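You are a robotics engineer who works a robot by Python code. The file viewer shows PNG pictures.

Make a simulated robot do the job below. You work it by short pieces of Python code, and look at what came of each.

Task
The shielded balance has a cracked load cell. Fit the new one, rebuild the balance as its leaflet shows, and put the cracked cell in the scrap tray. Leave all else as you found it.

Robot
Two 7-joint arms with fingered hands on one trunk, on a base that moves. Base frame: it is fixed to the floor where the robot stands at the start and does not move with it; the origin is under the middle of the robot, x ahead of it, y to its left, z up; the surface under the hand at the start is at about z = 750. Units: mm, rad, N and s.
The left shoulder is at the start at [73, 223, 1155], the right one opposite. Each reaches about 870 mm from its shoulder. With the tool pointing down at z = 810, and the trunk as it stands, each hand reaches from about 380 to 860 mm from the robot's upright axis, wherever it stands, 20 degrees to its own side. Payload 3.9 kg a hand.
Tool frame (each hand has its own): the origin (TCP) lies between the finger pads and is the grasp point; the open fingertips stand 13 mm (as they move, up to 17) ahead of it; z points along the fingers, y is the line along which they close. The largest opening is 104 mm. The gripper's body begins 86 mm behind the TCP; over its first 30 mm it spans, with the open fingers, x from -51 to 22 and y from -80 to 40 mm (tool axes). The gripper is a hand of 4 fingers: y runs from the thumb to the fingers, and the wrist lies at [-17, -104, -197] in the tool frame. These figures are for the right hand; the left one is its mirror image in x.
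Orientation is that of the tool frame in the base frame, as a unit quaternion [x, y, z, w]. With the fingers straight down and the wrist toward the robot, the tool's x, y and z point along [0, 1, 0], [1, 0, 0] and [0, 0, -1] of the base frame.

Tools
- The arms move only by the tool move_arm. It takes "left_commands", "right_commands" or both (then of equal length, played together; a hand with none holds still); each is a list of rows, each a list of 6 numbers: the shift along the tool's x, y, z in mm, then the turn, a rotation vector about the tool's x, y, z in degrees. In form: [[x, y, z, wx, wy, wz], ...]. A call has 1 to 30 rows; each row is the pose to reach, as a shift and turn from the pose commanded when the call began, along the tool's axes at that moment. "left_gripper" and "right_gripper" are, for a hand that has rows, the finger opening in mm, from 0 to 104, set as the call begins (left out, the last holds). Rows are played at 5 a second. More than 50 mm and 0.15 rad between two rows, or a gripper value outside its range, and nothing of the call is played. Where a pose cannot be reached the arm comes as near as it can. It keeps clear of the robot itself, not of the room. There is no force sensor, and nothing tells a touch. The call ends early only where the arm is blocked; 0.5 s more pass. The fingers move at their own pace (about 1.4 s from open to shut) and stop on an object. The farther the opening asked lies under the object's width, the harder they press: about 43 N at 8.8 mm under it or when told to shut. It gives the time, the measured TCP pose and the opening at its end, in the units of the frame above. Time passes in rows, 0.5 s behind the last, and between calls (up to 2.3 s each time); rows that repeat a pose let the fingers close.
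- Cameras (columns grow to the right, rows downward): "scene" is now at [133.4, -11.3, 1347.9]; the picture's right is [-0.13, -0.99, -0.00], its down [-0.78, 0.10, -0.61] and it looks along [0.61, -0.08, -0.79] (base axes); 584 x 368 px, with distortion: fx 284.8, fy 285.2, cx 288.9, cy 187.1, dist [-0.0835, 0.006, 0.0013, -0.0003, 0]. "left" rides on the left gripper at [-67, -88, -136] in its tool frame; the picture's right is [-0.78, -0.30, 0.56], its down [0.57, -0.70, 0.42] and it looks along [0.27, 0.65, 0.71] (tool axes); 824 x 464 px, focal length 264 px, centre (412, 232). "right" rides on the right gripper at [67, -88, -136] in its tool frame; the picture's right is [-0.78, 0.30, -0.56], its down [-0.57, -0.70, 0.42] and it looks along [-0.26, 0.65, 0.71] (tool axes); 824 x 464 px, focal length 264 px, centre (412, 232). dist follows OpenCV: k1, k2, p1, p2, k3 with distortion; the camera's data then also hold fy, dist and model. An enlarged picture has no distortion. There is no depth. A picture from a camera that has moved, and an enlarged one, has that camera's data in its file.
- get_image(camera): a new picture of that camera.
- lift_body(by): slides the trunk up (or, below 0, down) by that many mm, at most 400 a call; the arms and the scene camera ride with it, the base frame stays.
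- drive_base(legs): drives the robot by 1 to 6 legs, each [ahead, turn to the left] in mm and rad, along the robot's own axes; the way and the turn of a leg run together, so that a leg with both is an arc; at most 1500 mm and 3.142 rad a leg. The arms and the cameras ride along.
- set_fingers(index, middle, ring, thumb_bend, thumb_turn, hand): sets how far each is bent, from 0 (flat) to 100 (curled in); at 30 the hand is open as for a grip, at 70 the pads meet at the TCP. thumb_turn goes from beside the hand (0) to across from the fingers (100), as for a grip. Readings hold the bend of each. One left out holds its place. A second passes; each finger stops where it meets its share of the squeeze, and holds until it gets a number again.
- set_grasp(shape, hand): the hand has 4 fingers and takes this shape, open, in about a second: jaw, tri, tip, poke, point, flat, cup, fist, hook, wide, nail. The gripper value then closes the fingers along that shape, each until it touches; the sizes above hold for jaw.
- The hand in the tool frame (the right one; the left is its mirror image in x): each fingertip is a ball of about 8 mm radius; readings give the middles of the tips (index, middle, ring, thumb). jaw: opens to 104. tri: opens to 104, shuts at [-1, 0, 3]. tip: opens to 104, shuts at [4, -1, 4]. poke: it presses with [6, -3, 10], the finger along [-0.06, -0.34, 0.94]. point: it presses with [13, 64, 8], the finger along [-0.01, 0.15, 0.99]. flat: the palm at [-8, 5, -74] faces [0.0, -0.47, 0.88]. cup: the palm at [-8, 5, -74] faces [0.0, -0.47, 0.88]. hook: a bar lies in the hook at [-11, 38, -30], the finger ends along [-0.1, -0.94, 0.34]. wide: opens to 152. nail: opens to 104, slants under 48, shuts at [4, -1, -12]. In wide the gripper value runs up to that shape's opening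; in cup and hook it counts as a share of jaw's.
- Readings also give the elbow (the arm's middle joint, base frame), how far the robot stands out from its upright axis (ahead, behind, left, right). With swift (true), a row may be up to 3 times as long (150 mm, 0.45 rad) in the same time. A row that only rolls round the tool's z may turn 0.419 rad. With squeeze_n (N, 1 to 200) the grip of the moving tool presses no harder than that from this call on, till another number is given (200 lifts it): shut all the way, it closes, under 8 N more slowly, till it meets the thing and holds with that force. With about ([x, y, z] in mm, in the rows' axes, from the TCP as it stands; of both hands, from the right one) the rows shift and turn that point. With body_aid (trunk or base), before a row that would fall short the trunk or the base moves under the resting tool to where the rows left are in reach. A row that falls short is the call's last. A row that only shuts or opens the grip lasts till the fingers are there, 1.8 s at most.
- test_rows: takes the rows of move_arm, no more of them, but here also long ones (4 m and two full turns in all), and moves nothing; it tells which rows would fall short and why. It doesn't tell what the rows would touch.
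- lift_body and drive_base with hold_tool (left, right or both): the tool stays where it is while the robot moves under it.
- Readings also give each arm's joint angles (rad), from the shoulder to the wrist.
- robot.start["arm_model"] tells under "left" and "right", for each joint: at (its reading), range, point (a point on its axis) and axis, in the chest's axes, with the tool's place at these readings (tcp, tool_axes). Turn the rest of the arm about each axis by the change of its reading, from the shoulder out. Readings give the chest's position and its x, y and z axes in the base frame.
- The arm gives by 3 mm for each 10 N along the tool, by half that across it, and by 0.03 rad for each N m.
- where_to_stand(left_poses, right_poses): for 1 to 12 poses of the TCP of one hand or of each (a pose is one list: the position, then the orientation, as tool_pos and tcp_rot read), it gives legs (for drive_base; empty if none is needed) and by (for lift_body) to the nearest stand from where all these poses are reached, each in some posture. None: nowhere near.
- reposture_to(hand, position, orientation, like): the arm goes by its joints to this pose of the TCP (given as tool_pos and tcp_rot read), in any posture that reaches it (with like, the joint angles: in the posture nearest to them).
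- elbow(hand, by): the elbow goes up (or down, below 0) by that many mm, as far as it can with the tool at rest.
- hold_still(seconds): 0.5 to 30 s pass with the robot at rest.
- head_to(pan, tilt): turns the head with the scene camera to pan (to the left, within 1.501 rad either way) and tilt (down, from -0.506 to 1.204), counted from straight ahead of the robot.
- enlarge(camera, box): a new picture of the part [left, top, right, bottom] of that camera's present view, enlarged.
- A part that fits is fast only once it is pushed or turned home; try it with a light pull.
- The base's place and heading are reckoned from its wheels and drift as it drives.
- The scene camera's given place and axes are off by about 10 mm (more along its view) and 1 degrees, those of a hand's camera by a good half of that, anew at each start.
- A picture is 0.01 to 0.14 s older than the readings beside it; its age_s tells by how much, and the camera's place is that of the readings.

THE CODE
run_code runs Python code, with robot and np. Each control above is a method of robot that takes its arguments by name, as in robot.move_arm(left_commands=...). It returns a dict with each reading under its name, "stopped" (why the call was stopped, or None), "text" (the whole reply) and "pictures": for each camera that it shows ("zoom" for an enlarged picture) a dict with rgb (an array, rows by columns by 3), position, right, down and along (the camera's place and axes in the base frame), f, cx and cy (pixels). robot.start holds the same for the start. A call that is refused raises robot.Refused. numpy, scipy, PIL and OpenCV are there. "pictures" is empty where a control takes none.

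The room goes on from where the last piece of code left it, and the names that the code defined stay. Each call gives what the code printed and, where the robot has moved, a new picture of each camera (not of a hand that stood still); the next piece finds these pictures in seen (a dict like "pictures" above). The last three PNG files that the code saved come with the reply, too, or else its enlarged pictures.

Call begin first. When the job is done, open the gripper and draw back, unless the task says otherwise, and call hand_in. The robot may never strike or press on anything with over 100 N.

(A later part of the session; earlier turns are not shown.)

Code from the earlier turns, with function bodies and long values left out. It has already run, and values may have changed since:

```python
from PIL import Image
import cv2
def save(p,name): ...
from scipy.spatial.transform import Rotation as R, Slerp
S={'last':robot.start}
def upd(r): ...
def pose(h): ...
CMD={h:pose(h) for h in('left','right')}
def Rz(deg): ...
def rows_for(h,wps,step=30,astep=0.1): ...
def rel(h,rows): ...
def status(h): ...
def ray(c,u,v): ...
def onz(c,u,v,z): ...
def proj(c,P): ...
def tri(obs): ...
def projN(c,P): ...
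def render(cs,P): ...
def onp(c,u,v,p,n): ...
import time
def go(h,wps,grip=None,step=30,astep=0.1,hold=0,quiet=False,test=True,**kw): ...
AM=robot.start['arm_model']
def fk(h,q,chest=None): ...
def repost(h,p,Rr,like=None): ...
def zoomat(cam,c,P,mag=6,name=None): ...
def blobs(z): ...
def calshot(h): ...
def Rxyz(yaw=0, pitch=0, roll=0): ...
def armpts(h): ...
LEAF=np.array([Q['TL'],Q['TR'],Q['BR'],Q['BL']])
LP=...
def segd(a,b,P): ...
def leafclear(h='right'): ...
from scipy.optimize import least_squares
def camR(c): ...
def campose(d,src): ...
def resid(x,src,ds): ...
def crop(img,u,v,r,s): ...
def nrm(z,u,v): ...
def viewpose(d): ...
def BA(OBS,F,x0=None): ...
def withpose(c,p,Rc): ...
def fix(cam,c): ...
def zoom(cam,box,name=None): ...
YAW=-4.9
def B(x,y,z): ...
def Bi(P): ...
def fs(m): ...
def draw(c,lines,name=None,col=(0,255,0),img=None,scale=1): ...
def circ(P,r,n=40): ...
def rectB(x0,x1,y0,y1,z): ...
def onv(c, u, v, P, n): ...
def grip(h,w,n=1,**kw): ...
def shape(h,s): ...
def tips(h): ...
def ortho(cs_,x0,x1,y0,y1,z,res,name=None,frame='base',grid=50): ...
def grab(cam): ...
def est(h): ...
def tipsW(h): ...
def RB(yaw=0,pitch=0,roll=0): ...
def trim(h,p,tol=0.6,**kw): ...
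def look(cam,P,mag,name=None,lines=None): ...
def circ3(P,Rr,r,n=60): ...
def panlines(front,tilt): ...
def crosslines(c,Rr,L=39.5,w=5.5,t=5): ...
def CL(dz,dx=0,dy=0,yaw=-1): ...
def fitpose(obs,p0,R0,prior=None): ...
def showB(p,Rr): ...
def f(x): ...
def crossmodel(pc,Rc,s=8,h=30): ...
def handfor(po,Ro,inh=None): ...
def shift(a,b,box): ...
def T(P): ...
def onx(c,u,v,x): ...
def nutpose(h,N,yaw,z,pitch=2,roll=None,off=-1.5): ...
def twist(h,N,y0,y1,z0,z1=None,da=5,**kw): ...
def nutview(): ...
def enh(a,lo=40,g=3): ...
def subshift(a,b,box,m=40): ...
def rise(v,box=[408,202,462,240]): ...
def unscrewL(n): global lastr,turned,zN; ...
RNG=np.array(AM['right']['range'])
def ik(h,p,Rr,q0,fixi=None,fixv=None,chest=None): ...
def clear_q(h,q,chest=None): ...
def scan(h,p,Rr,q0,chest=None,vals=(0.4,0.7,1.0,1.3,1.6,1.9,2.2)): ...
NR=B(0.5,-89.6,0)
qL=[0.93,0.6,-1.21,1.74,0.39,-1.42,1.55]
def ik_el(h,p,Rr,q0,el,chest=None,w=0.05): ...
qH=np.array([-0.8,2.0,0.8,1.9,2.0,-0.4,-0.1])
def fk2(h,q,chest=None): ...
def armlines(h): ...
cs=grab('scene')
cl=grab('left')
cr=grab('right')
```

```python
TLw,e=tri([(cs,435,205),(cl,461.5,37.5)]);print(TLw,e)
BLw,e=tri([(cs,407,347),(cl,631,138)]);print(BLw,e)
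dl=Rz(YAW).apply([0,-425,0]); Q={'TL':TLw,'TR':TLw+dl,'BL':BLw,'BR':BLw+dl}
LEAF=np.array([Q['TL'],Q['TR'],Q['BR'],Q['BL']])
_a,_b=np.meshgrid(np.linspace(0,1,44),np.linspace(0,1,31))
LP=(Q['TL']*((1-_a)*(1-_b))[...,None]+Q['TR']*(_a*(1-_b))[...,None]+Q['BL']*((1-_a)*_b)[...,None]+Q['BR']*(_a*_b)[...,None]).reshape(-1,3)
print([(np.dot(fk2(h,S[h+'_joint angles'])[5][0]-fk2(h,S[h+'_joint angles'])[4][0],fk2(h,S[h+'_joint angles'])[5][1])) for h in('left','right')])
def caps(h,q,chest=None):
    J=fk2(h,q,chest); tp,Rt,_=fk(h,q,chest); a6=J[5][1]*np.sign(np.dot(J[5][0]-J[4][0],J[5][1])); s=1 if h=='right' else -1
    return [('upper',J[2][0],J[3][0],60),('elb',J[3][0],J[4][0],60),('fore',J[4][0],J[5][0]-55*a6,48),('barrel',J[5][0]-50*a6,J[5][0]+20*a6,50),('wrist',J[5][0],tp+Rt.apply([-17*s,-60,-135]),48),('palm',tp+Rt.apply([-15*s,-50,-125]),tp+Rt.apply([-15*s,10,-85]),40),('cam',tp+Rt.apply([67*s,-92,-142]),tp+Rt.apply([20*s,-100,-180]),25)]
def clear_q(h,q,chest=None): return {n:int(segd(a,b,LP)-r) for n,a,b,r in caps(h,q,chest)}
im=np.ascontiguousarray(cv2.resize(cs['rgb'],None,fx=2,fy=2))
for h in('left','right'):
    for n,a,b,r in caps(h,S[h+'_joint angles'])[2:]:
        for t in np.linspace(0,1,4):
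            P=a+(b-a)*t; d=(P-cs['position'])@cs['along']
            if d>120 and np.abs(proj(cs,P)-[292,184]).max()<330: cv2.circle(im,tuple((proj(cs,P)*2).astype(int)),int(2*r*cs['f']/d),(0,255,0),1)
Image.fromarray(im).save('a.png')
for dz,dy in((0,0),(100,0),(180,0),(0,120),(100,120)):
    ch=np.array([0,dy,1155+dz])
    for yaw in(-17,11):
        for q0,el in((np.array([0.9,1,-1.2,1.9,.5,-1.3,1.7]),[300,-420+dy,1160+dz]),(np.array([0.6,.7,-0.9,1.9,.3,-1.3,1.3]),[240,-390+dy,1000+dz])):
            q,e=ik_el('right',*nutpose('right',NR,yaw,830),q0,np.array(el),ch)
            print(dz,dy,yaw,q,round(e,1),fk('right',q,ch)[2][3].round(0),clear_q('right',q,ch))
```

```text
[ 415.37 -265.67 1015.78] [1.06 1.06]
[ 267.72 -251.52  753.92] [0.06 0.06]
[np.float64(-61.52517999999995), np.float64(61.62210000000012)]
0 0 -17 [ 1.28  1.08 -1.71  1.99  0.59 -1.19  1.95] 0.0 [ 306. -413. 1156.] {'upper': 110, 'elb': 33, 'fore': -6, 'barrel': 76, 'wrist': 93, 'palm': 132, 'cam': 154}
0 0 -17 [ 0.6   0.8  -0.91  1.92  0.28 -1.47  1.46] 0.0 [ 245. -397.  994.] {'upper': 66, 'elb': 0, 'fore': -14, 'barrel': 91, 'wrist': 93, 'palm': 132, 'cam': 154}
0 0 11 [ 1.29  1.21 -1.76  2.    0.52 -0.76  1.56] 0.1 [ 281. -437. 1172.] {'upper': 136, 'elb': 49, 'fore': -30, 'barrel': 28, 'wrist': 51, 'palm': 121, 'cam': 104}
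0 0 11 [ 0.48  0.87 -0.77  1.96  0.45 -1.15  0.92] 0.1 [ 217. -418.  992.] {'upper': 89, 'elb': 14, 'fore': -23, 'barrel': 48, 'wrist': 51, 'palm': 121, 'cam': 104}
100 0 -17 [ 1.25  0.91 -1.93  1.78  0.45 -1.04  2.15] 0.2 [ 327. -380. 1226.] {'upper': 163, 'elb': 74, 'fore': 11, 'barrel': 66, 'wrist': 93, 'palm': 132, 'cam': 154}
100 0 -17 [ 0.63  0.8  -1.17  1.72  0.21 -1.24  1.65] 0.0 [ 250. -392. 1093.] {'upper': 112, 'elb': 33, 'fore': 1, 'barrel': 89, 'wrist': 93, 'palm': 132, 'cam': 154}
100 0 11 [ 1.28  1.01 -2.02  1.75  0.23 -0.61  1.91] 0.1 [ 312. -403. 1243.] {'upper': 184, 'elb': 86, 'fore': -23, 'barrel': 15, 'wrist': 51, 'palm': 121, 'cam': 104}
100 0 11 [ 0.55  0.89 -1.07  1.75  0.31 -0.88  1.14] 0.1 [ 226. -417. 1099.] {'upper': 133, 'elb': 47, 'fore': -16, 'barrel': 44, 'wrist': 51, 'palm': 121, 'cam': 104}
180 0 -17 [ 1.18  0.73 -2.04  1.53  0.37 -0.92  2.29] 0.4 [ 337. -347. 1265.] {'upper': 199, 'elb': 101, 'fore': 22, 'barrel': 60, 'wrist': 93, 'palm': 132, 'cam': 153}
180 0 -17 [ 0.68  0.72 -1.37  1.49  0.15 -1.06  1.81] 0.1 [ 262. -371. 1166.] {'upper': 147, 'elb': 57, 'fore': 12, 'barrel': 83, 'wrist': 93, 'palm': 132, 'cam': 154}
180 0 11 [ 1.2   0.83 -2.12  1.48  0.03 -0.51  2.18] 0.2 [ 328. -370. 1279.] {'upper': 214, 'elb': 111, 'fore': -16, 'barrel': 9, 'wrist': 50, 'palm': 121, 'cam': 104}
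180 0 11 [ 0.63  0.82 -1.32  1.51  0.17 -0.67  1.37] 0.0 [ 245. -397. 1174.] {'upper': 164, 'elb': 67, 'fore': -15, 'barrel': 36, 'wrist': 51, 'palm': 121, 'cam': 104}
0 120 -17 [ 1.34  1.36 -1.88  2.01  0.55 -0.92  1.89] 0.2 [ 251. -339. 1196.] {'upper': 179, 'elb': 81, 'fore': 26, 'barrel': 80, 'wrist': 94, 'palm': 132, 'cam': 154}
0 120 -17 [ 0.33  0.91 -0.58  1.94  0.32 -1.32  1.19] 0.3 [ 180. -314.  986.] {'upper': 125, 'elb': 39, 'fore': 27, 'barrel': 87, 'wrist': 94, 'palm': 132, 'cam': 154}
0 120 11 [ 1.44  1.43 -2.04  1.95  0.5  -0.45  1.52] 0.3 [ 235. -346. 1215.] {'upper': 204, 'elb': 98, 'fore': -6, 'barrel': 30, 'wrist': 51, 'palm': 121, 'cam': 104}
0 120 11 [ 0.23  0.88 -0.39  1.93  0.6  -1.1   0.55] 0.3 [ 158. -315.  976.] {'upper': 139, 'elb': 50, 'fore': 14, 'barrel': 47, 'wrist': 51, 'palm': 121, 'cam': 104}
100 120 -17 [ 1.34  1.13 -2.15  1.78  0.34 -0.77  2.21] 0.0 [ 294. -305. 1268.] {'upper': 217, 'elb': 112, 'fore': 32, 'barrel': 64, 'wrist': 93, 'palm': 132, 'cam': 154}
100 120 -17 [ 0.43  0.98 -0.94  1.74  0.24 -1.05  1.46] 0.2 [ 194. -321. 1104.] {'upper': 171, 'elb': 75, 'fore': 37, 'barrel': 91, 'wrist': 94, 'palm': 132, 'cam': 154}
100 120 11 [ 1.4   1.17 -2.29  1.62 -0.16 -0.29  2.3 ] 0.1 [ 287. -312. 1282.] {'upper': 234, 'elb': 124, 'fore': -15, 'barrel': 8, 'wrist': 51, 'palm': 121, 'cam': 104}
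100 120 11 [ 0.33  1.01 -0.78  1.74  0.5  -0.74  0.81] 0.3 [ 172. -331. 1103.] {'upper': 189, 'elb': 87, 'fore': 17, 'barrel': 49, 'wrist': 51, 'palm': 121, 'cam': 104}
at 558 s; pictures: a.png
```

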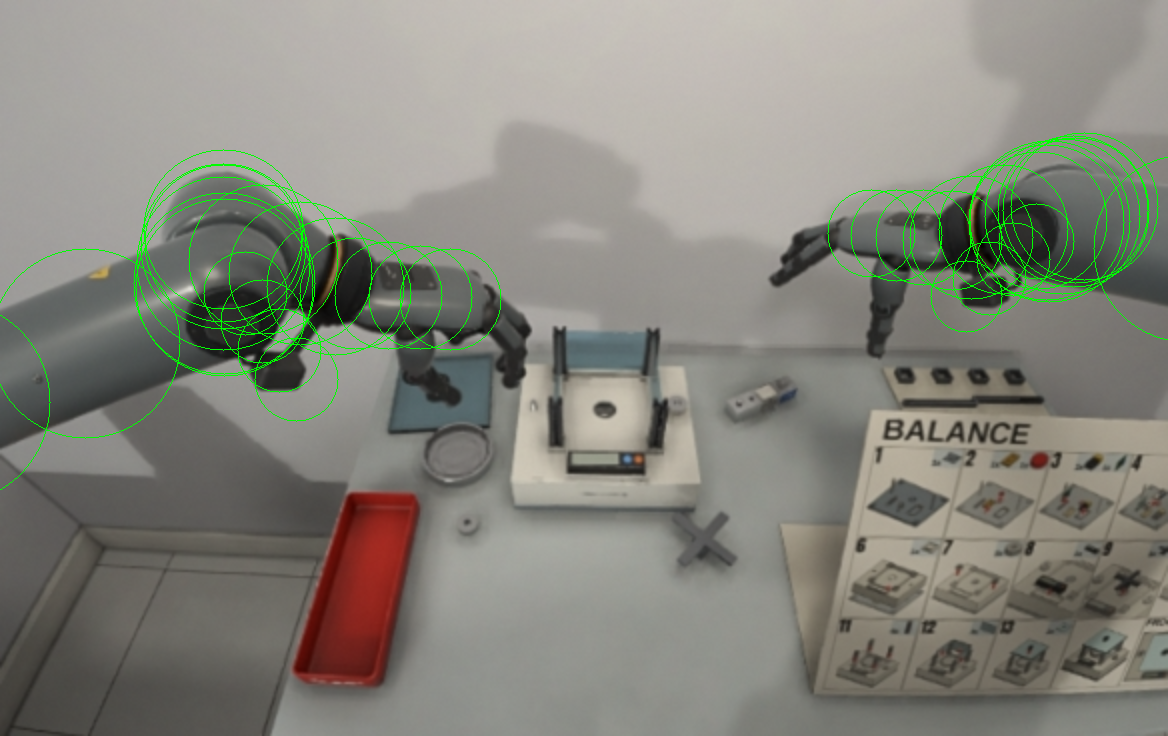

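```python
def rod(a,t):
    K=np.array([[0,-a[2],a[1]],[a[2],0,-a[0]],[-a[1],a[0],0]]); return np.eye(3)+np.sin(t)*K+(1-np.cos(t))*K@K
MD={h:(np.array(AM[h]['axis'])/np.linalg.norm(AM[h]['axis'],axis=1)[:,None],np.array(AM[h]['point']),np.array(AM[h]['at']),np.array(AM[h]['tcp']),np.array(AM[h]['tool_axes']).T) for h in('left','right')}
def ffk(h,q,base):
    ax,pt,at,tcp,ta=MD[h]; Tm=rod([0,0,1],base[3]); t=np.array(base[:3],float); Ps=np.zeros((7,3));As=np.zeros((7,3))
    for i in range(7):
        Ps[i]=Tm@pt[i]+t;As[i]=Tm@ax[i]; Ri=rod(ax[i],q[i]-at[i]); t=Tm@(pt[i]-Ri@pt[i])+t; Tm=Tm@Ri
    return Tm@tcp+t,Tm@ta,Ps,As
def fjac(h,q,base,p,Rm):
    tp,Rt,Ps,As=ffk(h,q,base); E=Rm@Rt.T
    e=np.r_[p-tp,200*R.from_matrix(E).as_rotvec()]
    return e,np.vstack([np.cross(As,tp-Ps).T,200*As.T])
def fik(h,q,base,p,Rm,it=30):
    q=np.array(q,float)
    for _ in range(it):
        e,J=fjac(h,q,base,p,Rm)
        if np.linalg.norm(e)<0.3: return q,J
        dq=J.T@np.linalg.solve(J@J.T+100*np.eye(6),e); q+=dq*min(1,0.4/np.abs(dq).max())
    return None,None
def fcaps(h,q,base):
    tp,Rt,P,A=ffk(h,q,base); a6=A[5]*np.sign((P[5]-P[4])@A[5]); s=1 if h=='right' else -1; W=lambda v:tp+Rt@np.array(v)
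    return [('upper',P[2],P[3],60),('elb',P[3],P[4],58),('fore',P[4],P[5]-55*a6,45),('barrel',P[5]-50*a6,P[5]+20*a6,46),('wrist',P[5],W([-17*s,-60,-135]),45),('palm',W([-15*s,-50,-125]),W([-15*s,10,-85]),40),('cam',W([67*s,-92,-142]),W([20*s,-100,-180]),25)]
def fclear(h,q,base): return min(segd(a,b,LP)-r for n,a,b,r in fcaps(h,q,base))
def family(h,p,Rr,base,seeds=([0.7,0.8,-1.0,1.8,.4,-1.2,1.0],[0.7,0.8,-1.0,1.8,1.4,-1.2,-0.5],[0.7,0.8,-1.0,1.8,-0.6,-1.2,2.5])):
    Rm=Rr.as_matrix(); out=[]
    for s in seeds:
        q0,J=fik(h,s,base,p,Rm,60)
        if q0 is None: continue
        for sg in(1,-1):
            q=q0.copy(); Jc=J; prev=None
            for k in range(22):
                if np.all(q>RNG[:,0]+.08) and np.all(q<RNG[:,1]-.08) and q[1]>0.15 and q[3]>0.5: out.append(q.copy())
                n=np.linalg.svd(Jc)[2][-1]; n=n*(sg if prev is None else np.sign(n@prev)); prev=n
                q,Jc=fik(h,q+0.15*n,base,p,Rm,8)
                if q is None: break
        if out: break
    return out
def best(h,p,Rr,base):
    F=family(h,p,Rr,base)
    if not F: return None,None
    c=[fclear(h,q,base) for q in F]; i=int(np.argmax(c)); return int(c[i]),F[i]
def wallpose(h,P,yaw=0,pitch=-40):
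    Rr=RB(yaw+(-90 if h=='right' else 90),pitch); s=1 if h=='right' else -1
    return np.array(P)-Rr.apply([-11*s,75,0]),Rr
TASK={'nutR-17':('right',*nutpose('right',NR,-17,830)),'nutR11':('right',*nutpose('right',NR,11,830)),
 'hR':('right',*wallpose('right',B(-10,-115,795))),'hL':('left',*wallpose('left',B(-10,115,795))),
 'pR':('right',*wallpose('right',[345,-95,783])),'pL':('left',*wallpose('left',[365,135,783])),
 'newR':('right',np.array([645,-287,765.]),Rxyz(26)),'cellR+90':('right',B(-45,0,790),RB(90)),'cellR-90':('right',B(-45,0,790),RB(-90)),'cellL':('left',B(-45,0,790),RB(-90)),'crossL':('left',B(1,-26,830),RB(0))}
t0=time.time()
for bx,by,th in((0,0,0),(0,100,0),(0,170,0),(0,170,-0.2),(0,0,0.35),(50,100,0.0)):
    for z in(1155,1280,1380):
        print((bx,by,th,z),{k:best(*v,[bx,by,z,th])[0] for k,v in TASK.items()})
print(time.time()-t0)
upd(robot.head_to(pan=1.4,tilt=1.0)); c1=grab('scene'); save(c1,'a.png')
```

```text
(0, 0, 0, 1155) {'nutR-17': 33, 'nutR11': 18, 'hR': 107, 'hL': 261, 'pR': None, 'pL': None, 'newR': -4, 'cellR+90': 82, 'cellR-90': 178, 'cellL': 232, 'crossL': 119}
(0, 0, 0, 1280) {'nutR-17': 69, 'nutR11': 39, 'hR': 127, 'hL': 259, 'pR': 119, 'pL': 333, 'newR': -1, 'cellR+90': 92, 'cellR-90': 125, 'cellL': 232, 'crossL': 119}
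(0, 0, 0, 1380) {'nutR-17': 70, 'nutR11': 47, 'hR': 139, 'hL': 254, 'pR': 119, 'pL': 333, 'newR': None, 'cellR+90': 103, 'cellR-90': None, 'cellL': None, 'crossL': None}
(0, 100, 0, 1155) {'nutR-17': 80, 'nutR11': 44, 'hR': 115, 'hL': 263, 'pR': None, 'pL': None, 'newR': 41, 'cellR+90': 84, 'cellR-90': 194, 'cellL': 232, 'crossL': None}
(0, 100, 0, 1280) {'nutR-17': 85, 'nutR11': 47, 'hR': 139, 'hL': None, 'pR': 119, 'pL': 333, 'newR': 43, 'cellR+90': 100, 'cellR-90': 215, 'cellL': None, 'crossL': None}
(0, 100, 0, 1380) {'nutR-17': 89, 'nutR11': 48, 'hR': 139, 'hL': None, 'pR': 119, 'pL': 333, 'newR': None, 'cellR+90': 113, 'cellR-90': 188, 'cellL': None, 'crossL': None}
(0, 170, 0, 1155) {'nutR-17': 81, 'nutR11': 45, 'hR': 126, 'hL': None, 'pR': None, 'pL': None, 'newR': 39, 'cellR+90': 89, 'cellR-90': 207, 'cellL': None, 'crossL': None}
(0, 170, 0, 1280) {'nutR-17': 87, 'nutR11': 48, 'hR': 139, 'hL': None, 'pR': 119, 'pL': 333, 'newR': None, 'cellR+90': 107, 'cellR-90': 215, 'cellL': None, 'crossL': None}
(0, 170, 0, 1380) {'nutR-17': 90, 'nutR11': 51, 'hR': 139, 'hL': None, 'pR': 119, 'pL': 333, 'newR': None, 'cellR+90': 118, 'cellR-90': 215, 'cellL': None, 'crossL': None}
(0, 170, -0.2, 1155) {'nutR-17': 81, 'nutR11': 45, 'hR': 137, 'hL': 268, 'pR': 119, 'pL': None, 'newR': 17, 'cellR+90': 78, 'cellR-90': 215, 'cellL': 232, 'crossL': 119}
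(0, 170, -0.2, 1280) {'nutR-17': 86, 'nutR11': 48, 'hR': 138, 'hL': 264, 'pR': 119, 'pL': 333, 'newR': None, 'cellR+90': 99, 'cellR-90': 215, 'cellL': None, 'crossL': None}
(0, 170, -0.2, 1380) {'nutR-17': 90, 'nutR11': 51, 'hR': 136, 'hL': None, 'pR': 119, 'pL': 333, 'newR': None, 'cellR+90': None, 'cellR-90': None, 'cellL': None, 'crossL': None}
(0, 0, 0.35, 1155) {'nutR-17': 30, 'nutR11': 26, 'hR': 83, 'hL': None, 'pR': None, 'pL': 333, 'newR': 0, 'cellR+90': 96, 'cellR-90': None, 'cellL': None, 'crossL': None}
(0, 0, 0.35, 1280) {'nutR-17': 75, 'nutR11': 46, 'hR': 111, 'hL': None, 'pR': 119, 'pL': 333, 'newR': -5, 'cellR+90': 113, 'cellR-90': 29, 'cellL': None, 'crossL': None}
(0, 0, 0.35, 1380) {'nutR-17': 84, 'nutR11': 47, 'hR': 121, 'hL': None, 'pR': 119, 'pL': 333, 'newR': 41, 'cellR+90': 66, 'cellR-90': 125, 'cellL': None, 'crossL': None}
(50, 100, 0.0, 1155) {'nutR-17': 69, 'nutR11': 42, 'hR': 103, 'hL': 270, 'pR': None, 'pL': None, 'newR': 56, 'cellR+90': 92, 'cellR-90': None, 'cellL': 232, 'crossL': 119}
(50, 100, 0.0, 1280) {'nutR-17': 84, 'nutR11': 46, 'hR': 128, 'hL': 267, 'pR': 119, 'pL': 333, 'newR': 61, 'cellR+90': 106, 'cellR-90': 64, 'cellL': None, 'crossL': None}
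(50, 100, 0.0, 1380) {'nutR-17': 89, 'nutR11': 48, 'hR': 137, 'hL': None, 'pR': 119, 'pL': 333, 'newR': 31, 'cellR+90': 115, 'cellR-90': 138, 'cellL': None, 'crossL': None}
7.560396432876587
at 560 s; pictures: scene, a.png
```

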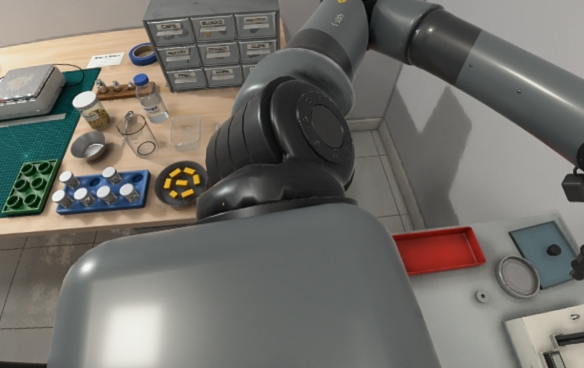

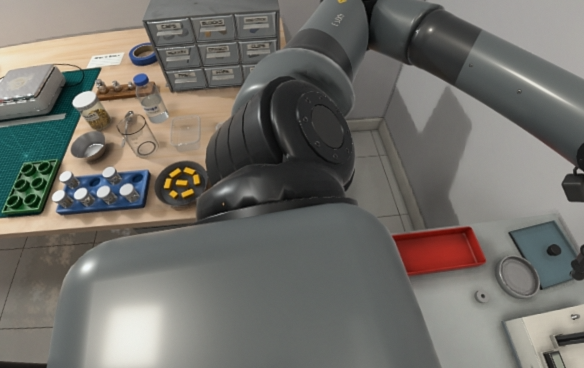

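```python
upd(robot.head_to(pan=-0.15,tilt=0.95))
for z in(1300,1360):
  for k in('nutR-17','nutR11'):
    base=[0,0,z,0]; F=family(*TASK[k],base); F.sort(key=lambda q:ffk('right',q,base)[2][3][1]+0*q[0],reverse=True)
    print(z,k)
    for q in F[:14:2]: print('  ',q,ffk('right',q,base)[2][3].round(0),int(fclear('right',q,base)))
```

```text
1300 nutR-17
   [ 0.21  0.22 -0.53  1.48 -0.28 -1.15  1.08] [ 159. -268. 1026.] 63
   [ 1.56  0.62 -2.46  1.65  0.5  -0.79  2.61] [ 370. -296. 1316.] 36
   [ 1.5   0.68 -2.37  1.65  0.48 -0.83  2.53] [ 365. -312. 1304.] 33
   [ 1.43  0.72 -2.28  1.65  0.47 -0.87  2.45] [ 358. -327. 1291.] 31
   [ 1.36  0.76 -2.19  1.65  0.45 -0.9   2.37] [ 351. -341. 1278.] 27
   [ 1.29  0.79 -2.09  1.65  0.43 -0.94  2.3 ] [ 342. -353. 1263.] 24
   [ 0.47  0.63 -1.02  1.57  0.05 -1.18  1.53] [ 221. -362. 1091.] 21
1300 nutR11
   [ 0.15  0.22 -0.39  1.56  0.04 -0.96  0.39] [ 145. -272. 1023.] 42
   [ 0.2   0.39 -0.54  1.58  0.11 -0.94  0.57] [ 157. -314. 1037.] 27
   [ 1.51  0.76 -2.47  1.56 -0.06 -0.47  2.57] [ 356. -335. 1313.] 2
   [ 0.27  0.54 -0.7   1.59  0.16 -0.9   0.75] [ 174. -350. 1059.] 14
   [ 0.31  0.61 -0.78  1.6   0.19 -0.88  0.84] [ 184. -365. 1071.] 8
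   [ 1.3   0.89 -2.16  1.6   0.08 -0.54  2.15] [ 330. -377. 1275.] -14
   [ 1.24  0.91 -2.08  1.6   0.11 -0.56  2.06] [ 322. -386. 1264.] -17
1360 nutR-17
   [ 0.21  0.17 -0.53  1.27 -0.36 -0.98  1.15] [ 159. -252. 1084.] 75
   [ 1.39  0.53 -2.44  1.45  0.45 -0.75  2.63] [ 367. -285. 1320.] 37
   [ 1.33  0.58 -2.35  1.45  0.43 -0.79  2.55] [ 361. -300. 1309.] 35
   [ 1.27  0.62 -2.25  1.44  0.41 -0.82  2.47] [ 353. -314. 1298.] 33
   [ 1.21  0.65 -2.16  1.44  0.38 -0.85  2.39] [ 345. -326. 1286.] 30
   [ 1.14  0.68 -2.06  1.44  0.35 -0.88  2.32] [ 336. -336. 1273.] 28
   [ 0.46  0.54 -1.06  1.35 -0.03 -1.03  1.59] [ 219. -339. 1135.] 33
1360 nutR11
   [ 0.16  0.17 -0.39  1.36  0.   -0.79  0.39] [ 147. -259. 1081.] 47
   [ 0.21  0.32 -0.55  1.37  0.05 -0.77  0.58] [ 158. -296. 1092.] 36
   [ 1.33  0.66 -2.41  1.35 -0.14 -0.44  2.63] [ 354. -325. 1316.] 4
   [ 1.28  0.7  -2.34  1.36 -0.11 -0.45  2.52] [ 348. -335. 1308.] 0
   [ 1.24  0.73 -2.26  1.36 -0.08 -0.46  2.41] [ 341. -345. 1300.] -5
   [ 1.18  0.76 -2.18  1.37 -0.05 -0.47  2.3 ] [ 333. -354. 1291.] -9
   [ 0.4   0.63 -0.99  1.4   0.13 -0.69  1.05] [ 204. -364. 1141.] 7
at 562 s; pictures: scene
```

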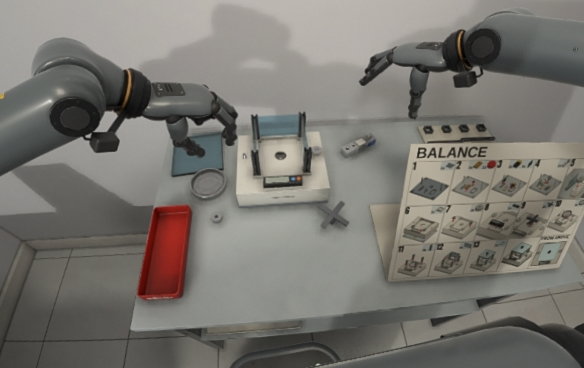

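```python
def base_now(): return list(S['chest position'])+[0]
def lift(by,**kw):
    r=upd(robot.lift_body(by=by,**kw))
    if r['stopped']: print(r['text'])
    for h in('left','right'): CMD[h]=pose(h)
    print(S['chest position'],S['left_tool_pos'],S['right_tool_pos'],S['trunk travel left (down, up)']); return r
lift(185)
go('left',[(np.array([560,170,1100.]),Rxyz(-45,10)),(np.array([570,150,990.]),None)],hold=1)
pt,Rt=nutpose('right',NR,-10,1030)
F=family('right',pt,Rt,base_now(),seeds=([0.3,0.2,-0.5,1.9,-0.2,-1.5,0.9],)); F.sort(key=lambda q:q[1])
for q in F[:4]: print(q,ffk('right',q,base_now())[2][3],fclear('right',q,base_now()))
qa=np.array(S['right_joint angles']); qb=F[0]
for t in np.linspace(0,1,9):
    q=qa+(qb-qa)*t; print(ffk('right',q,base_now())[0].round(0),ffk('right',q,base_now())[2][3].round(0),int(fclear('right',q,base_now())))
```

```text
[1.1, -0.4, 1336.1] [481.1, 58.8, 1184.2] [560.9, -290.0, 1185.0] [-793.0, 147.0]
left pos [572.5 150.5 990.2] err [2.5 0.5 0.2] aerr [-0.   0.2 -0. ] w 36.8 q [0.602, 1.162, -1.004, 1.963, 0.969, -0.525, 0.225] t 567.4
[ 0.28  0.17 -0.37  1.85 -0.16 -1.51  0.71] [ 183.07 -256.03 1072.47] 108.0700838492512
[ 0.3   0.26 -0.43  1.87 -0.09 -1.52  0.79] [ 188.79 -279.87 1078.81] 101.80778721565366
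[ 0.3   0.26 -0.43  1.87 -0.09 -1.52  0.79] [ 188.79 -279.87 1078.81] 101.80778721565366
[ 0.33  0.35 -0.48  1.88 -0.03 -1.52  0.87] [ 195.14 -302.77 1087.63] 98.37606384227615
[ 561. -291. 1186.] [ 135. -474. 1468.] 257
[ 551. -400. 1189.] [  85. -500. 1426.] 258
[ 529. -480. 1162.] [  51. -512. 1366.] 227
[ 508. -519. 1111.] [  35. -509. 1296.] 175
[ 502. -515. 1050.] [  40. -488. 1224.] 122
[ 514. -467.  997.] [  64. -451. 1159.] 85
[ 541. -385.  970.] [ 101. -397. 1109.] 76
[ 571. -279.  979.] [ 143. -331. 1079.] 78
[ 592. -161. 1030.] [ 183. -256. 1072.] 108
at 567 s; pictures: scene, right, left
```

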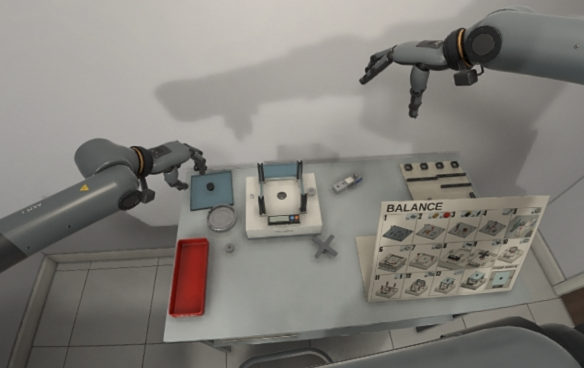

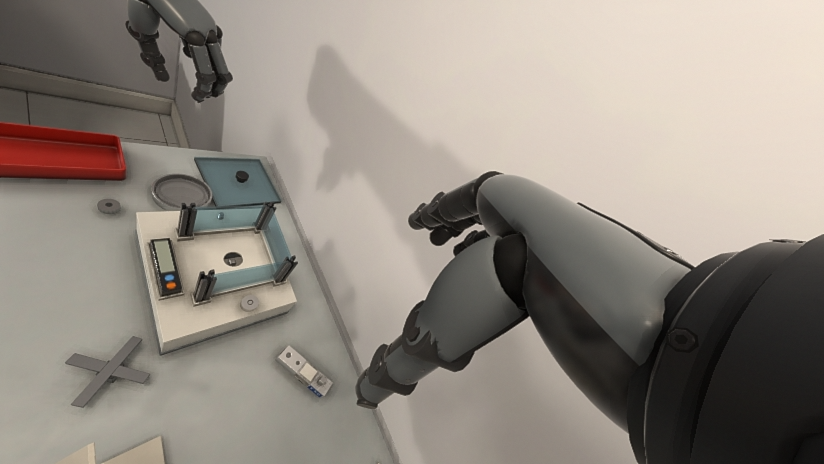

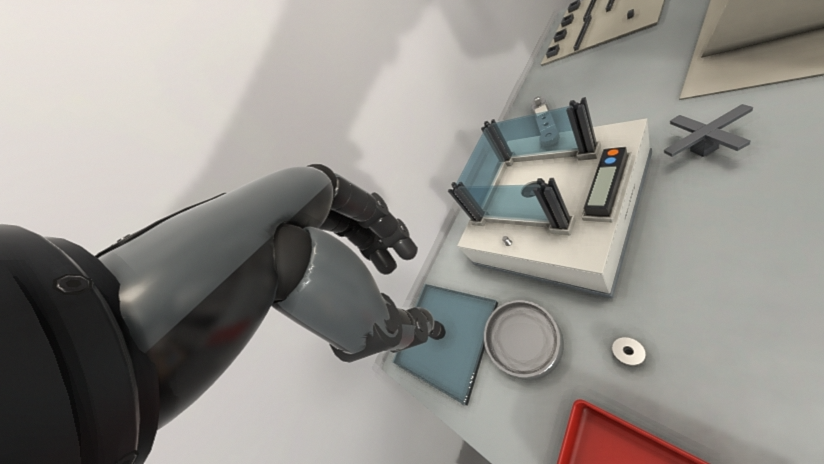

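```python
def rc(h='right'): return int(fclear(h,np.array(S[h+'_joint angles']),base_now()))
shape('right','tri')
go('right',[(np.array([610,-200,1130.]),RB(0,0))],grip=36); print(rc(),S['right_elbow'])
for k in range(5):
    r=upd(robot.elbow(hand='right',by=-100)); print(S['right_joint angles'],S['right_elbow'],rc(),[l for l in r['text'].split('\n') if 'reach' in l])
status('right')
```

```text
right pos [ 609.5 -201.6 1132.5] err [-0.5 -1.6  2.5] aerr [-0.  -0.2 -0.2] w 35.4 q [-1.162, 2.56, 0.953, 1.939, 1.105, -0.737, 1.503] t 570.4
242 [245.7, -396.0, 1474.6]
[-1.164, 2.56, 0.953, 1.941, 1.1, -0.735, 1.506] [245.7, -396.0, 1474.6] 241 ['right hand out of reach, approached as far as the arm can: row 1']
[-1.164, 2.559, 0.951, 1.943, 1.1, -0.733, 1.506] [245.7, -396.0, 1474.6] 240 ['right hand out of reach, approached as far as the arm can: row 1']
[-1.164, 2.559, 0.951, 1.943, 1.1, -0.733, 1.506] [245.7, -396.0, 1474.6] 240 ['right hand out of reach, approached as far as the arm can: row 1']
[-1.164, 2.559, 0.951, 1.943, 1.1, -0.733, 1.506] [245.7, -396.0, 1474.6] 240 ['right hand out of reach, approached as far as the arm can: row 1']
[-1.164, 2.559, 0.951, 1.943, 1.1, -0.733, 1.506] [245.7, -396.0, 1474.6] 240 ['right hand out of reach, approached as far as the arm can: row 1']
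right pos [ 608.3 -200.5 1131.3] err [-1.7 -0.5  1.3] aerr [-0.  -0.3 -0. ] w 35.3 q [-1.164, 2.559, 0.951, 1.943, 1.1, -0.733, 1.506] t 572.8
at 573 s; pictures: scene, right
```

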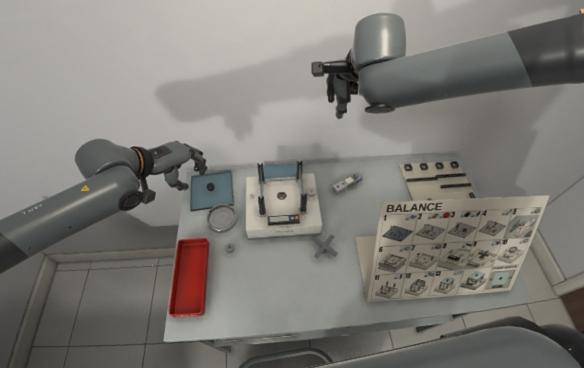

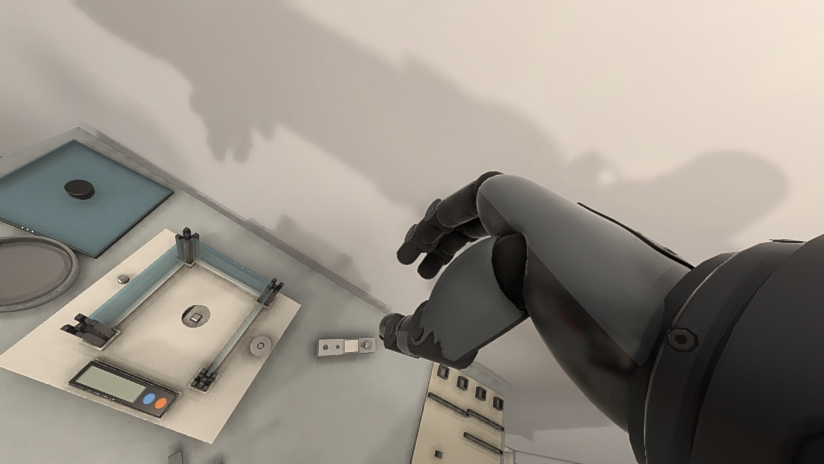

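```python
qa=np.array(S['right_joint angles'])
for pt in([600,-280,1200.],[610,-220,1200.]):
    F=family('right',np.array(pt),RB(0),base_now(),seeds=([0.7,0.9,-0.4,1.9,0.8,-1.5,0.9],)); F.sort(key=lambda q:abs(q[1]-1.0)); qb=F[0]; print(qb)
    for t in np.linspace(0,1,7):
        q=qa+(qb-qa)*t; print(ffk('right',q,base_now())[0].round(0),ffk('right',q,base_now())[2][3].round(0),int(fclear('right',q,base_now())))
```

```text
[ 0.59  1.04 -0.33  2.04  0.83 -1.55  0.8 ]
[ 607. -201. 1130.] [ 243. -399. 1474.] 240
[ 619. -354. 1227.] [ 175. -442. 1491.] 302
[ 586. -466. 1276.] [ 117. -479. 1466.] 336
[ 554. -518. 1267.] [  88. -504. 1408.] 328
[ 551. -500. 1227.] [ 100. -512. 1336.] 293
[ 576. -414. 1196.] [ 151. -496. 1273.] 257
[ 600. -280. 1200.] [ 226. -452. 1239.] 215
[ 0.76  1.02 -0.54  2.03  0.81 -1.56  0.95]
[ 607. -201. 1130.] [ 243. -399. 1474.] 240
[ 618. -363. 1229.] [ 173. -442. 1492.] 303
[ 584. -476. 1274.] [ 114. -480. 1465.] 333
[ 556. -520. 1256.] [  90. -505. 1403.] 318
[ 563. -482. 1212.] [ 113. -511. 1331.] 282
[ 593. -373. 1186.] [ 176. -488. 1276.] 246
[ 610. -220. 1200.] [ 259. -436. 1256.] 218
at 573 s; pictures: none, as the robot has not moved
```

```python
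repost('right',[600,-280,1200.],RB(0),[0.59,1.04,-0.33,2.04,0.83,-1.55,0.8]); print(rc(),S['right_elbow'])
go('right',[nutpose('right',NR,-10,1060)]); print(rc(),S['right_elbow'])
for k in range(3):
    if S['right_joint angles'][1]<0.25: break
    r=upd(robot.elbow(hand='right',by=-60)); print(S['right_joint angles'],S['right_elbow'],rc(),[l for l in r['text'].split('\n') if 'reach' in l])
status('right')
```

```text
right pos [ 600.7 -279.5 1199. ] err [ 0.7  0.5 -1. ] aerr [-0.2  0.2 -0.2] w 35.3 q [0.588, 1.031, -0.326, 2.037, 0.817, -1.562, 0.798] t 576.5
212 [228.5, -451.4, 1237.0]
right pos [ 591.3 -159.8 1058.8] err [-0.26  0.91 -1.2 ] aerr [ 0.2  0.3 -0.1] w 35.3 q [0.536, 0.744, -0.724, 1.988, 0.305, -1.522, 1.211] t 578.4
123 [237.2, -390.2, 1165.7]
[0.403, 0.459, -0.524, 1.937, 0.084, -1.583, 0.951] [218.0, -327.6, 1109.2] 102 []
[0.335, 0.192, -0.367, 1.892, -0.124, -1.587, 0.714] [198.7, -259.2, 1080.7] 107 ['right hand out of reach, approached as far as the arm can: row 1']
right pos [ 591.7 -160.  1058.5] err [ 0.14  0.71 -1.5 ] aerr [-0.1 -0.1  0.1] w 35.3 q [0.335, 0.192, -0.367, 1.892, -0.124, -1.587, 0.714] t 580.4
at 580 s; pictures: scene, right
```

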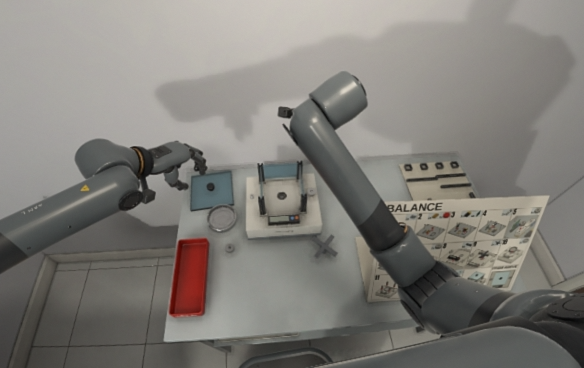

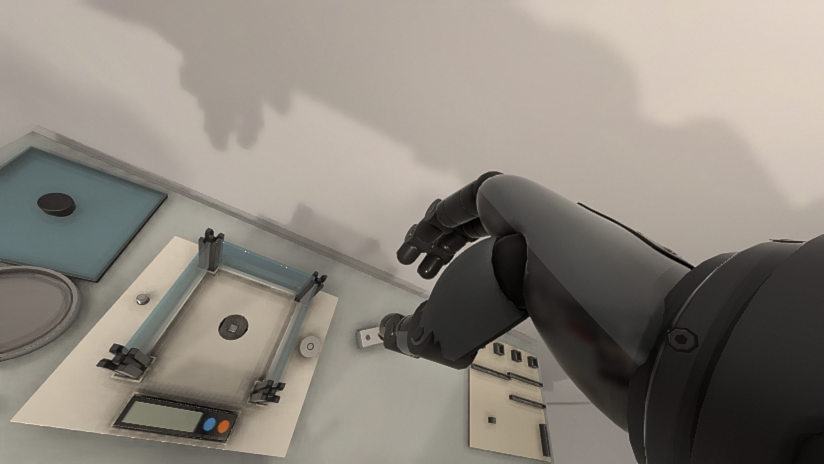

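```python
go('left',[(np.array([590,100,1010.]),Rxyz(-45,10))],hold=1)
def keep_elbow(h='right',lim=0.3):
    if S[h+'_joint angles'][1]>lim:
        r=upd(robot.elbow(hand=h,by=-15)); print('elbow',S[h+'_joint angles'],rc(h))
for z in(1010,960,920,890,865):
    go('right',[nutpose('right',NR,-3,z)],step=15,hold=0 if z>865 else 2); print(rc(),S['right_elbow']); keep_elbow()
    assert rc()>25
Ln=[circ(B(0.5,-89.6,828),12.7),circ(B(0.5,-89.6,828),4)]
na=look('right',B(0,-89.6,825),5,'a.png',Ln);nb=look('left',B(0,-89.6,825),6,'b.png',Ln); print(Bi(tipsW('right'))); tips('right')
```

```text
left pos [ 592.1  101.2 1011. ] err [2.1 1.2 1. ] aerr [ 0.1  0.1 -0. ] w 36.8 q [0.686, 1.028, -1.002, 1.922, 0.902, -0.639, 0.304] t 581.5
right pos [ 592.  -161.4 1010.6] err [ 0.4  -0.87  0.6 ] aerr [-0.4  0.2  0. ] w 35.3 q [0.262, 0.248, -0.393, 1.855, -0.051, -1.421, 0.653] t 582.7
104 [175.6, -277.2, 1074.0]
right pos [ 592.6 -160.   961.3] err [1.   0.53 1.3 ] aerr [-0.2 -0.2 -0.1] w 35.3 q [0.208, 0.239, -0.424, 1.763, -0.091, -1.283, 0.684] t 584.0
91 [160.5, -276.2, 1067.2]
right pos [ 590.3 -161.8  921.1] err [-1.3  -1.27  1.1 ] aerr [-0.2  0.  -0.1] w 35.3 q [0.182, 0.25, -0.452, 1.677, -0.112, -1.173, 0.726] t 585.0
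77 [151.8, -281.7, 1066.3]
right pos [ 591.8 -161.8  889.1] err [ 0.2  -1.27 -0.9 ] aerr [-0.2  0.  -0.1] w 35.3 q [0.171, 0.241, -0.464, 1.59, -0.134, -1.084, 0.749] t 585.9
68 [149.7, -275.4, 1067.6]
right pos [ 591.3 -160.9  864.8] err [-0.3  -0.37 -0.2 ] aerr [-0.2  0.  -0.1] w 35.3 q [0.166, 0.229, -0.475, 1.522, -0.161, -1.018, 0.773] t 586.7
65 [147.9, -273.6, 1065.7]
[[  25.77  -81.68  862.14]
 [  26.59 -101.75  861.98]
 [  -9.46 -120.57  918.57]
 [ -26.29  -88.69  861.35]]
right tri w 35.3 bend [56.0, 56.0, 95.0, 56.0, 100.0] tips [[9.3, 24.7, 4.0], [-10.7, 26.6, 3.8], [-30.2, -6.4, -54.4], [-0.5, -26.9, 2.8]]
at 587 s; pictures: scene, right, left, a.png, b.png
```

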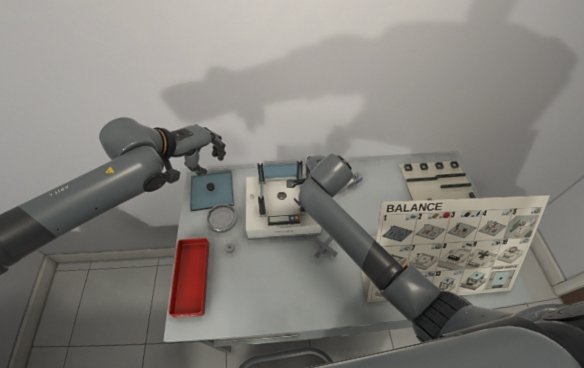

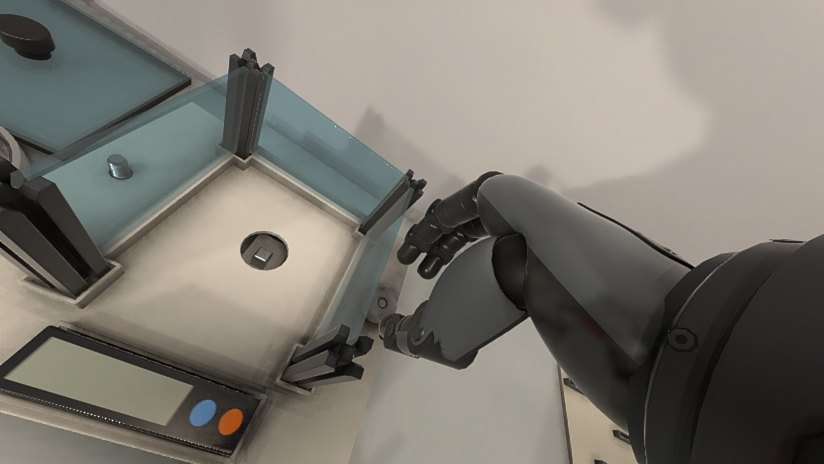

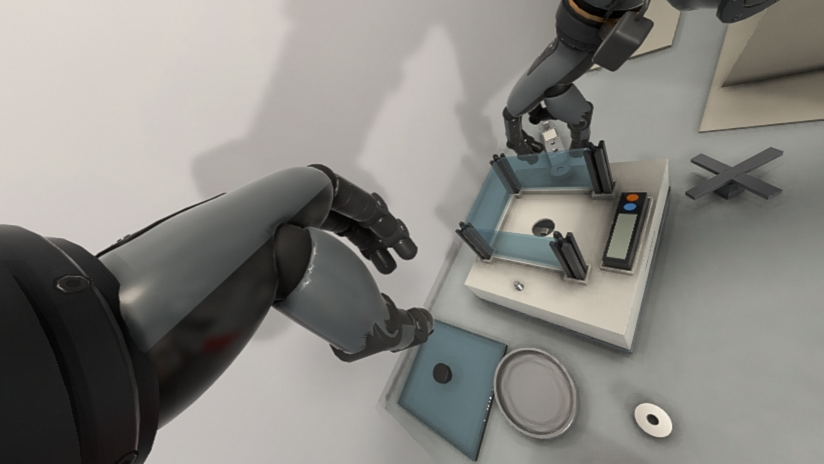

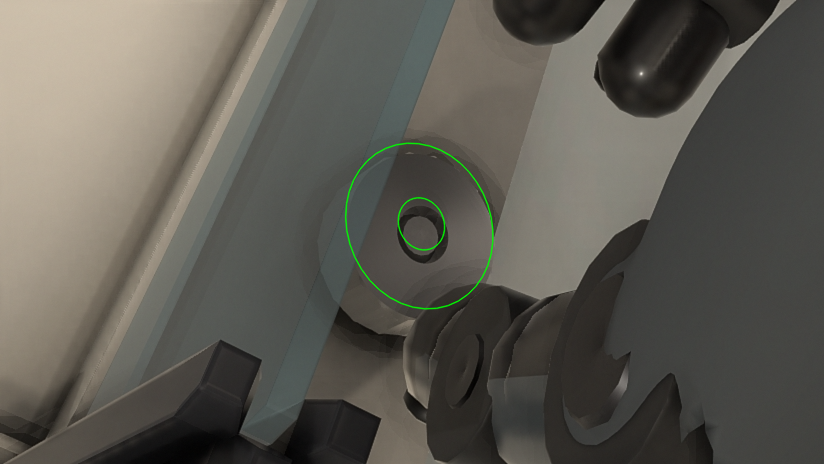

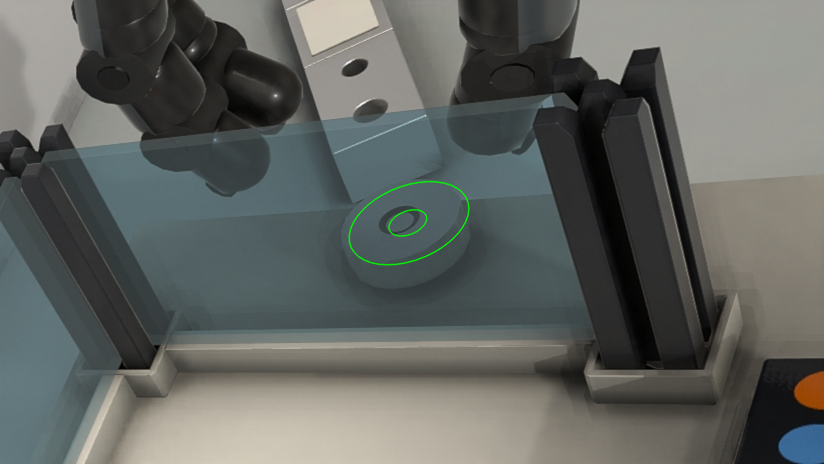

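```python
print(Bi(onz(na,422,235,828)))
NR=B(-0.3,-90.0,0)
go('right',[nutpose('right',NR,-3,836)],step=8,hold=1); print(rc())
twist('right',NR,-3,9,836,hold=1); print(rc(),S['right_joint angles']); look('left',B(0,-200,980),1.5,'b.png')
twist('right',NR,9,-17,836,830.3,hold=2); print(rc(),S['right_joint angles']); print(Bi(tipsW('right')))
c=grab('left');u,v=proj(c,B(0,-89.7,825));BXL=[int(u-69),int(v-39),int(u-69)+138,int(v-39)+78]
w0=zoom('left',BXL,'a.png')
```

```text
[ -1.11 -90.26 828.  ]
right pos [ 588.9 -160.5  834.9] err [-1.87  0.36 -1.1 ] aerr [-0.2  0.  -0.1] w 35.3 q [0.166, 0.213, -0.483, 1.428, -0.188, -0.934, 0.801] t 587.9
60
40 [0.183, 0.312, -0.518, 1.466, 0.03, -0.859, 0.581]
69 [0.209, 0.208, -0.552, 1.36, -0.312, -1.044, 1.14]
[[  27.88  -88.61  827.41]
 [  23.87 -108.3   827.12]
 [ -15.71 -118.29  883.6 ]
 [ -24.34  -82.96  826.58]]
at 591 s; pictures: scene, right, b.png, a.png
```

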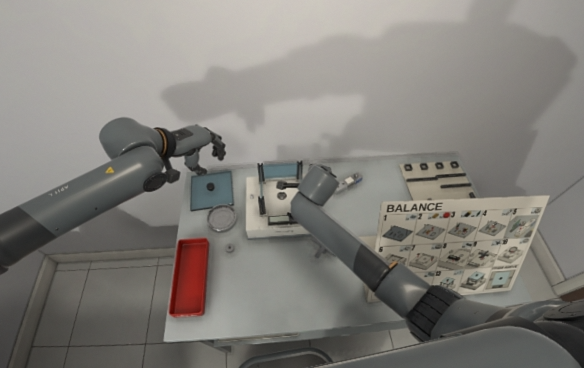

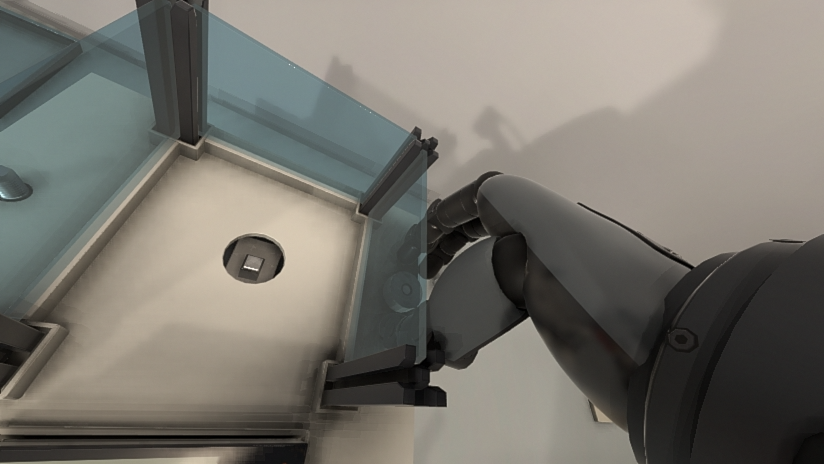

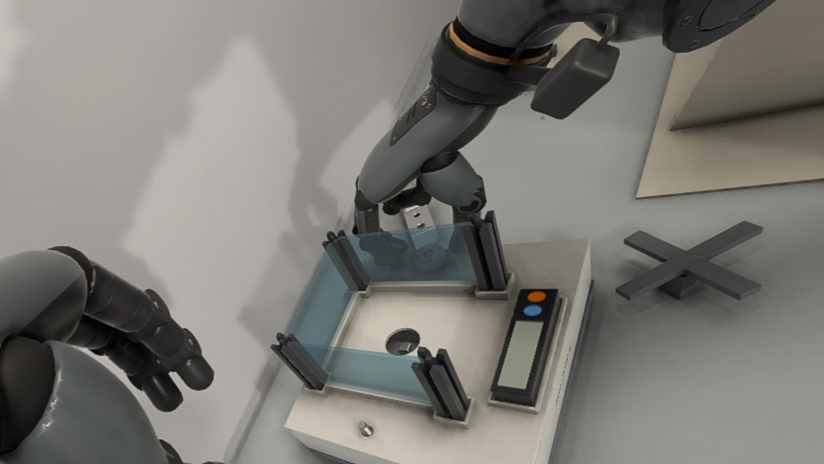

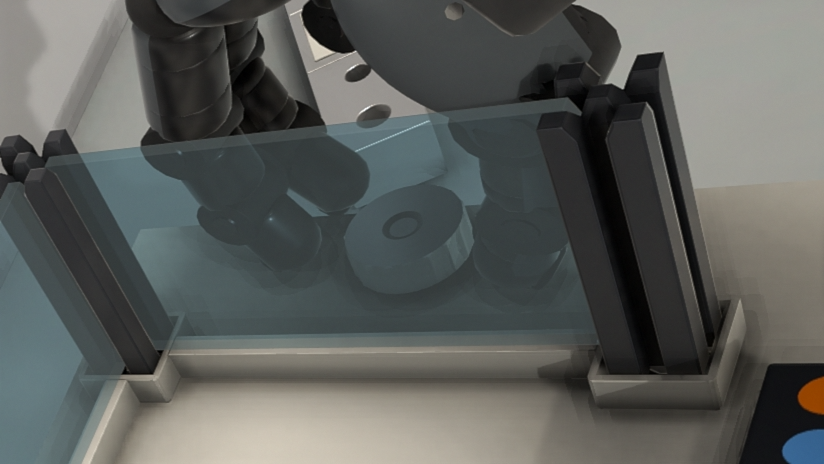

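```python
class Trk:
    def __init__(s,cam,box,ref,P,nutbox,refbox):
        s.cam,s.box,s.ref,s.nb,s.rb=cam,box,ref,nutbox,refbox; s.up=proj(ref,np.array(P)+[0,0,1])-proj(ref,P)
    def __call__(s):
        s.v=zoom(s.cam,s.box); a=subshift(s.ref,s.v,s.nb);b=subshift(s.ref,s.v,s.rb)
        return round(float((a[:2]-b[:2])@s.up/(s.up@s.up)),2),round(float(a[2]),2)
trR=Trk('left',BXL,w0,B(0,-90,828),[378,206,428,244],[590,350,740,412])
U=dict(turned=0,last=0,z=830.3)
def unscrew(h,N,y0,y1,zb,tr,n,sq=14,dz_free=2.5,da=5):
    for k in range(n):
        z=U['z']; pull=0.5 if U['last']<3.5 else 2.2
        grip(h,0,squeeze_n=sq if U['turned']>50 else 20)
        twist(h,N,y0,y1,z,z+pull,hold=1,da=da); U['turned']+=y1-y0
        r1=tr(); c1=rc(h)
        if r1[0]>U['last']+0.6+abs(y1-y0)/360*1.25 or r1[1]<0.35: print('free?',U,r1); return True
        U['last']=r1[0]; print(U['turned'],r1,c1,end=' | ')
        grip(h,34)
        U['z']=zb+max(0,U['last']-dz_free)
        twist(h,N,y1,y0,U['z'],hold=1,da=7)
        if h=='right' and c1<33: r=upd(robot.elbow(hand=h,by=-8)); print('elbow',S[h+'_joint angles'][1],end=' ')
        assert c1>20
unscrew('right',NR,-17,9,830.3,trR,8); print(S['right_joint angles']); save(trR.v,'a.png')
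```

```text
26 (-0.04, 0.66) 31 | elbow 0.122 52 (-0.26, 0.6) 33 | 78 (-0.04, 0.58) 28 | elbow 0.119 104 (-0.14, 0.64) 34 | 130 (0.09, 0.67) 29 | elbow 0.117 156 (0.08, 0.58) 35 | 182 (0.03, 0.62) 31 | elbow 0.126 208 (0.14, 0.65) 35 | [0.209, 0.204, -0.548, 1.354, -0.314, -1.044, 1.143]
at 641 s; pictures: scene, a.png
```

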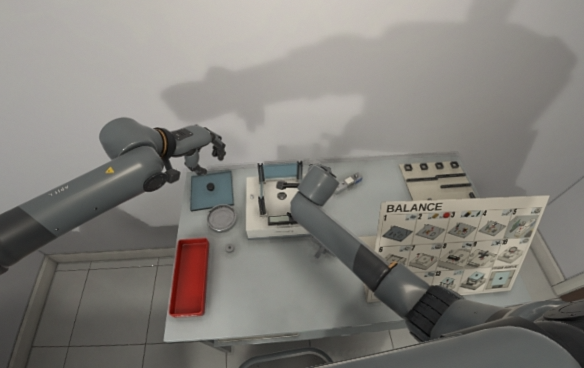

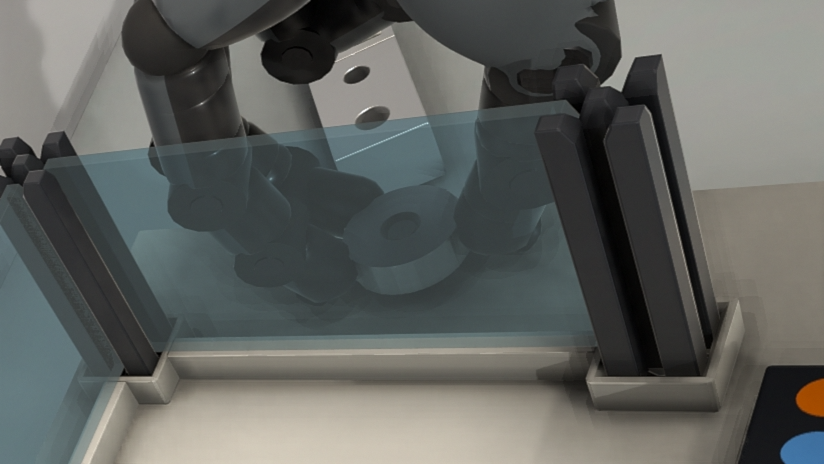

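```python
def unscrew(h,N,y0,y1,zb,tr,n,sq=14,dz_free=2.5,da=5):
    for k in range(n):
        z=U['z']; pull=0.5 if U['last']<3.5 else 2.2
        grip(h,0,squeeze_n=sq if U['turned']>50 else 20)
        twist(h,N,y0,y1,z,z+pull,hold=1,da=da); U['turned']+=y1-y0
        r1=tr(); c1=rc(h)
        if r1[0]>U['last']+0.6+abs(y1-y0)/360*1.25 or r1[1]<0.35: print('free?',U,r1); return True
        U['last']=r1[0]; print(U['turned'],r1,c1,end=' | ')
        grip(h,34)
        U['z']=zb+max(0,U['last']-dz_free)
        twist(h,N,y1,y0,U['z'],hold=1,da=7)
        if h=='right' and c1<25: r=upd(robot.elbow(hand=h,by=-8)); print('elbow',S[h+'_joint angles'][1],end=' ')
        assert c1>18
trR.nb=[365,250,450,300]; print(trR()); U['last']=trR()[0]; va=trR.v
unscrew('right',NR,-17,9,830.3,trR,8); print(trR())
Image.fromarray(cv2.resize(enh(np.hstack([i['rgb'][165:315,320:490] for i in(w0,va,trR.v)])),None,fx=2,fy=2,interpolation=cv2.INTER_CUBIC)).save('a.png')
```

```text
(0.3, 0.87)
234 (0.05, 0.7) 31 | 260 (0.09, 0.71) 32 | 286 (0.17, 0.69) 29 | 312 (0.18, 0.67) 29 | 338 (0.31, 0.66) 30 | 364 (0.45, 0.68) 31 | 390 (0.64, 0.69) 29 | 416 (0.53, 0.67) 28 | (0.96, 0.97)
at 686 s; pictures: scene, a.png
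```

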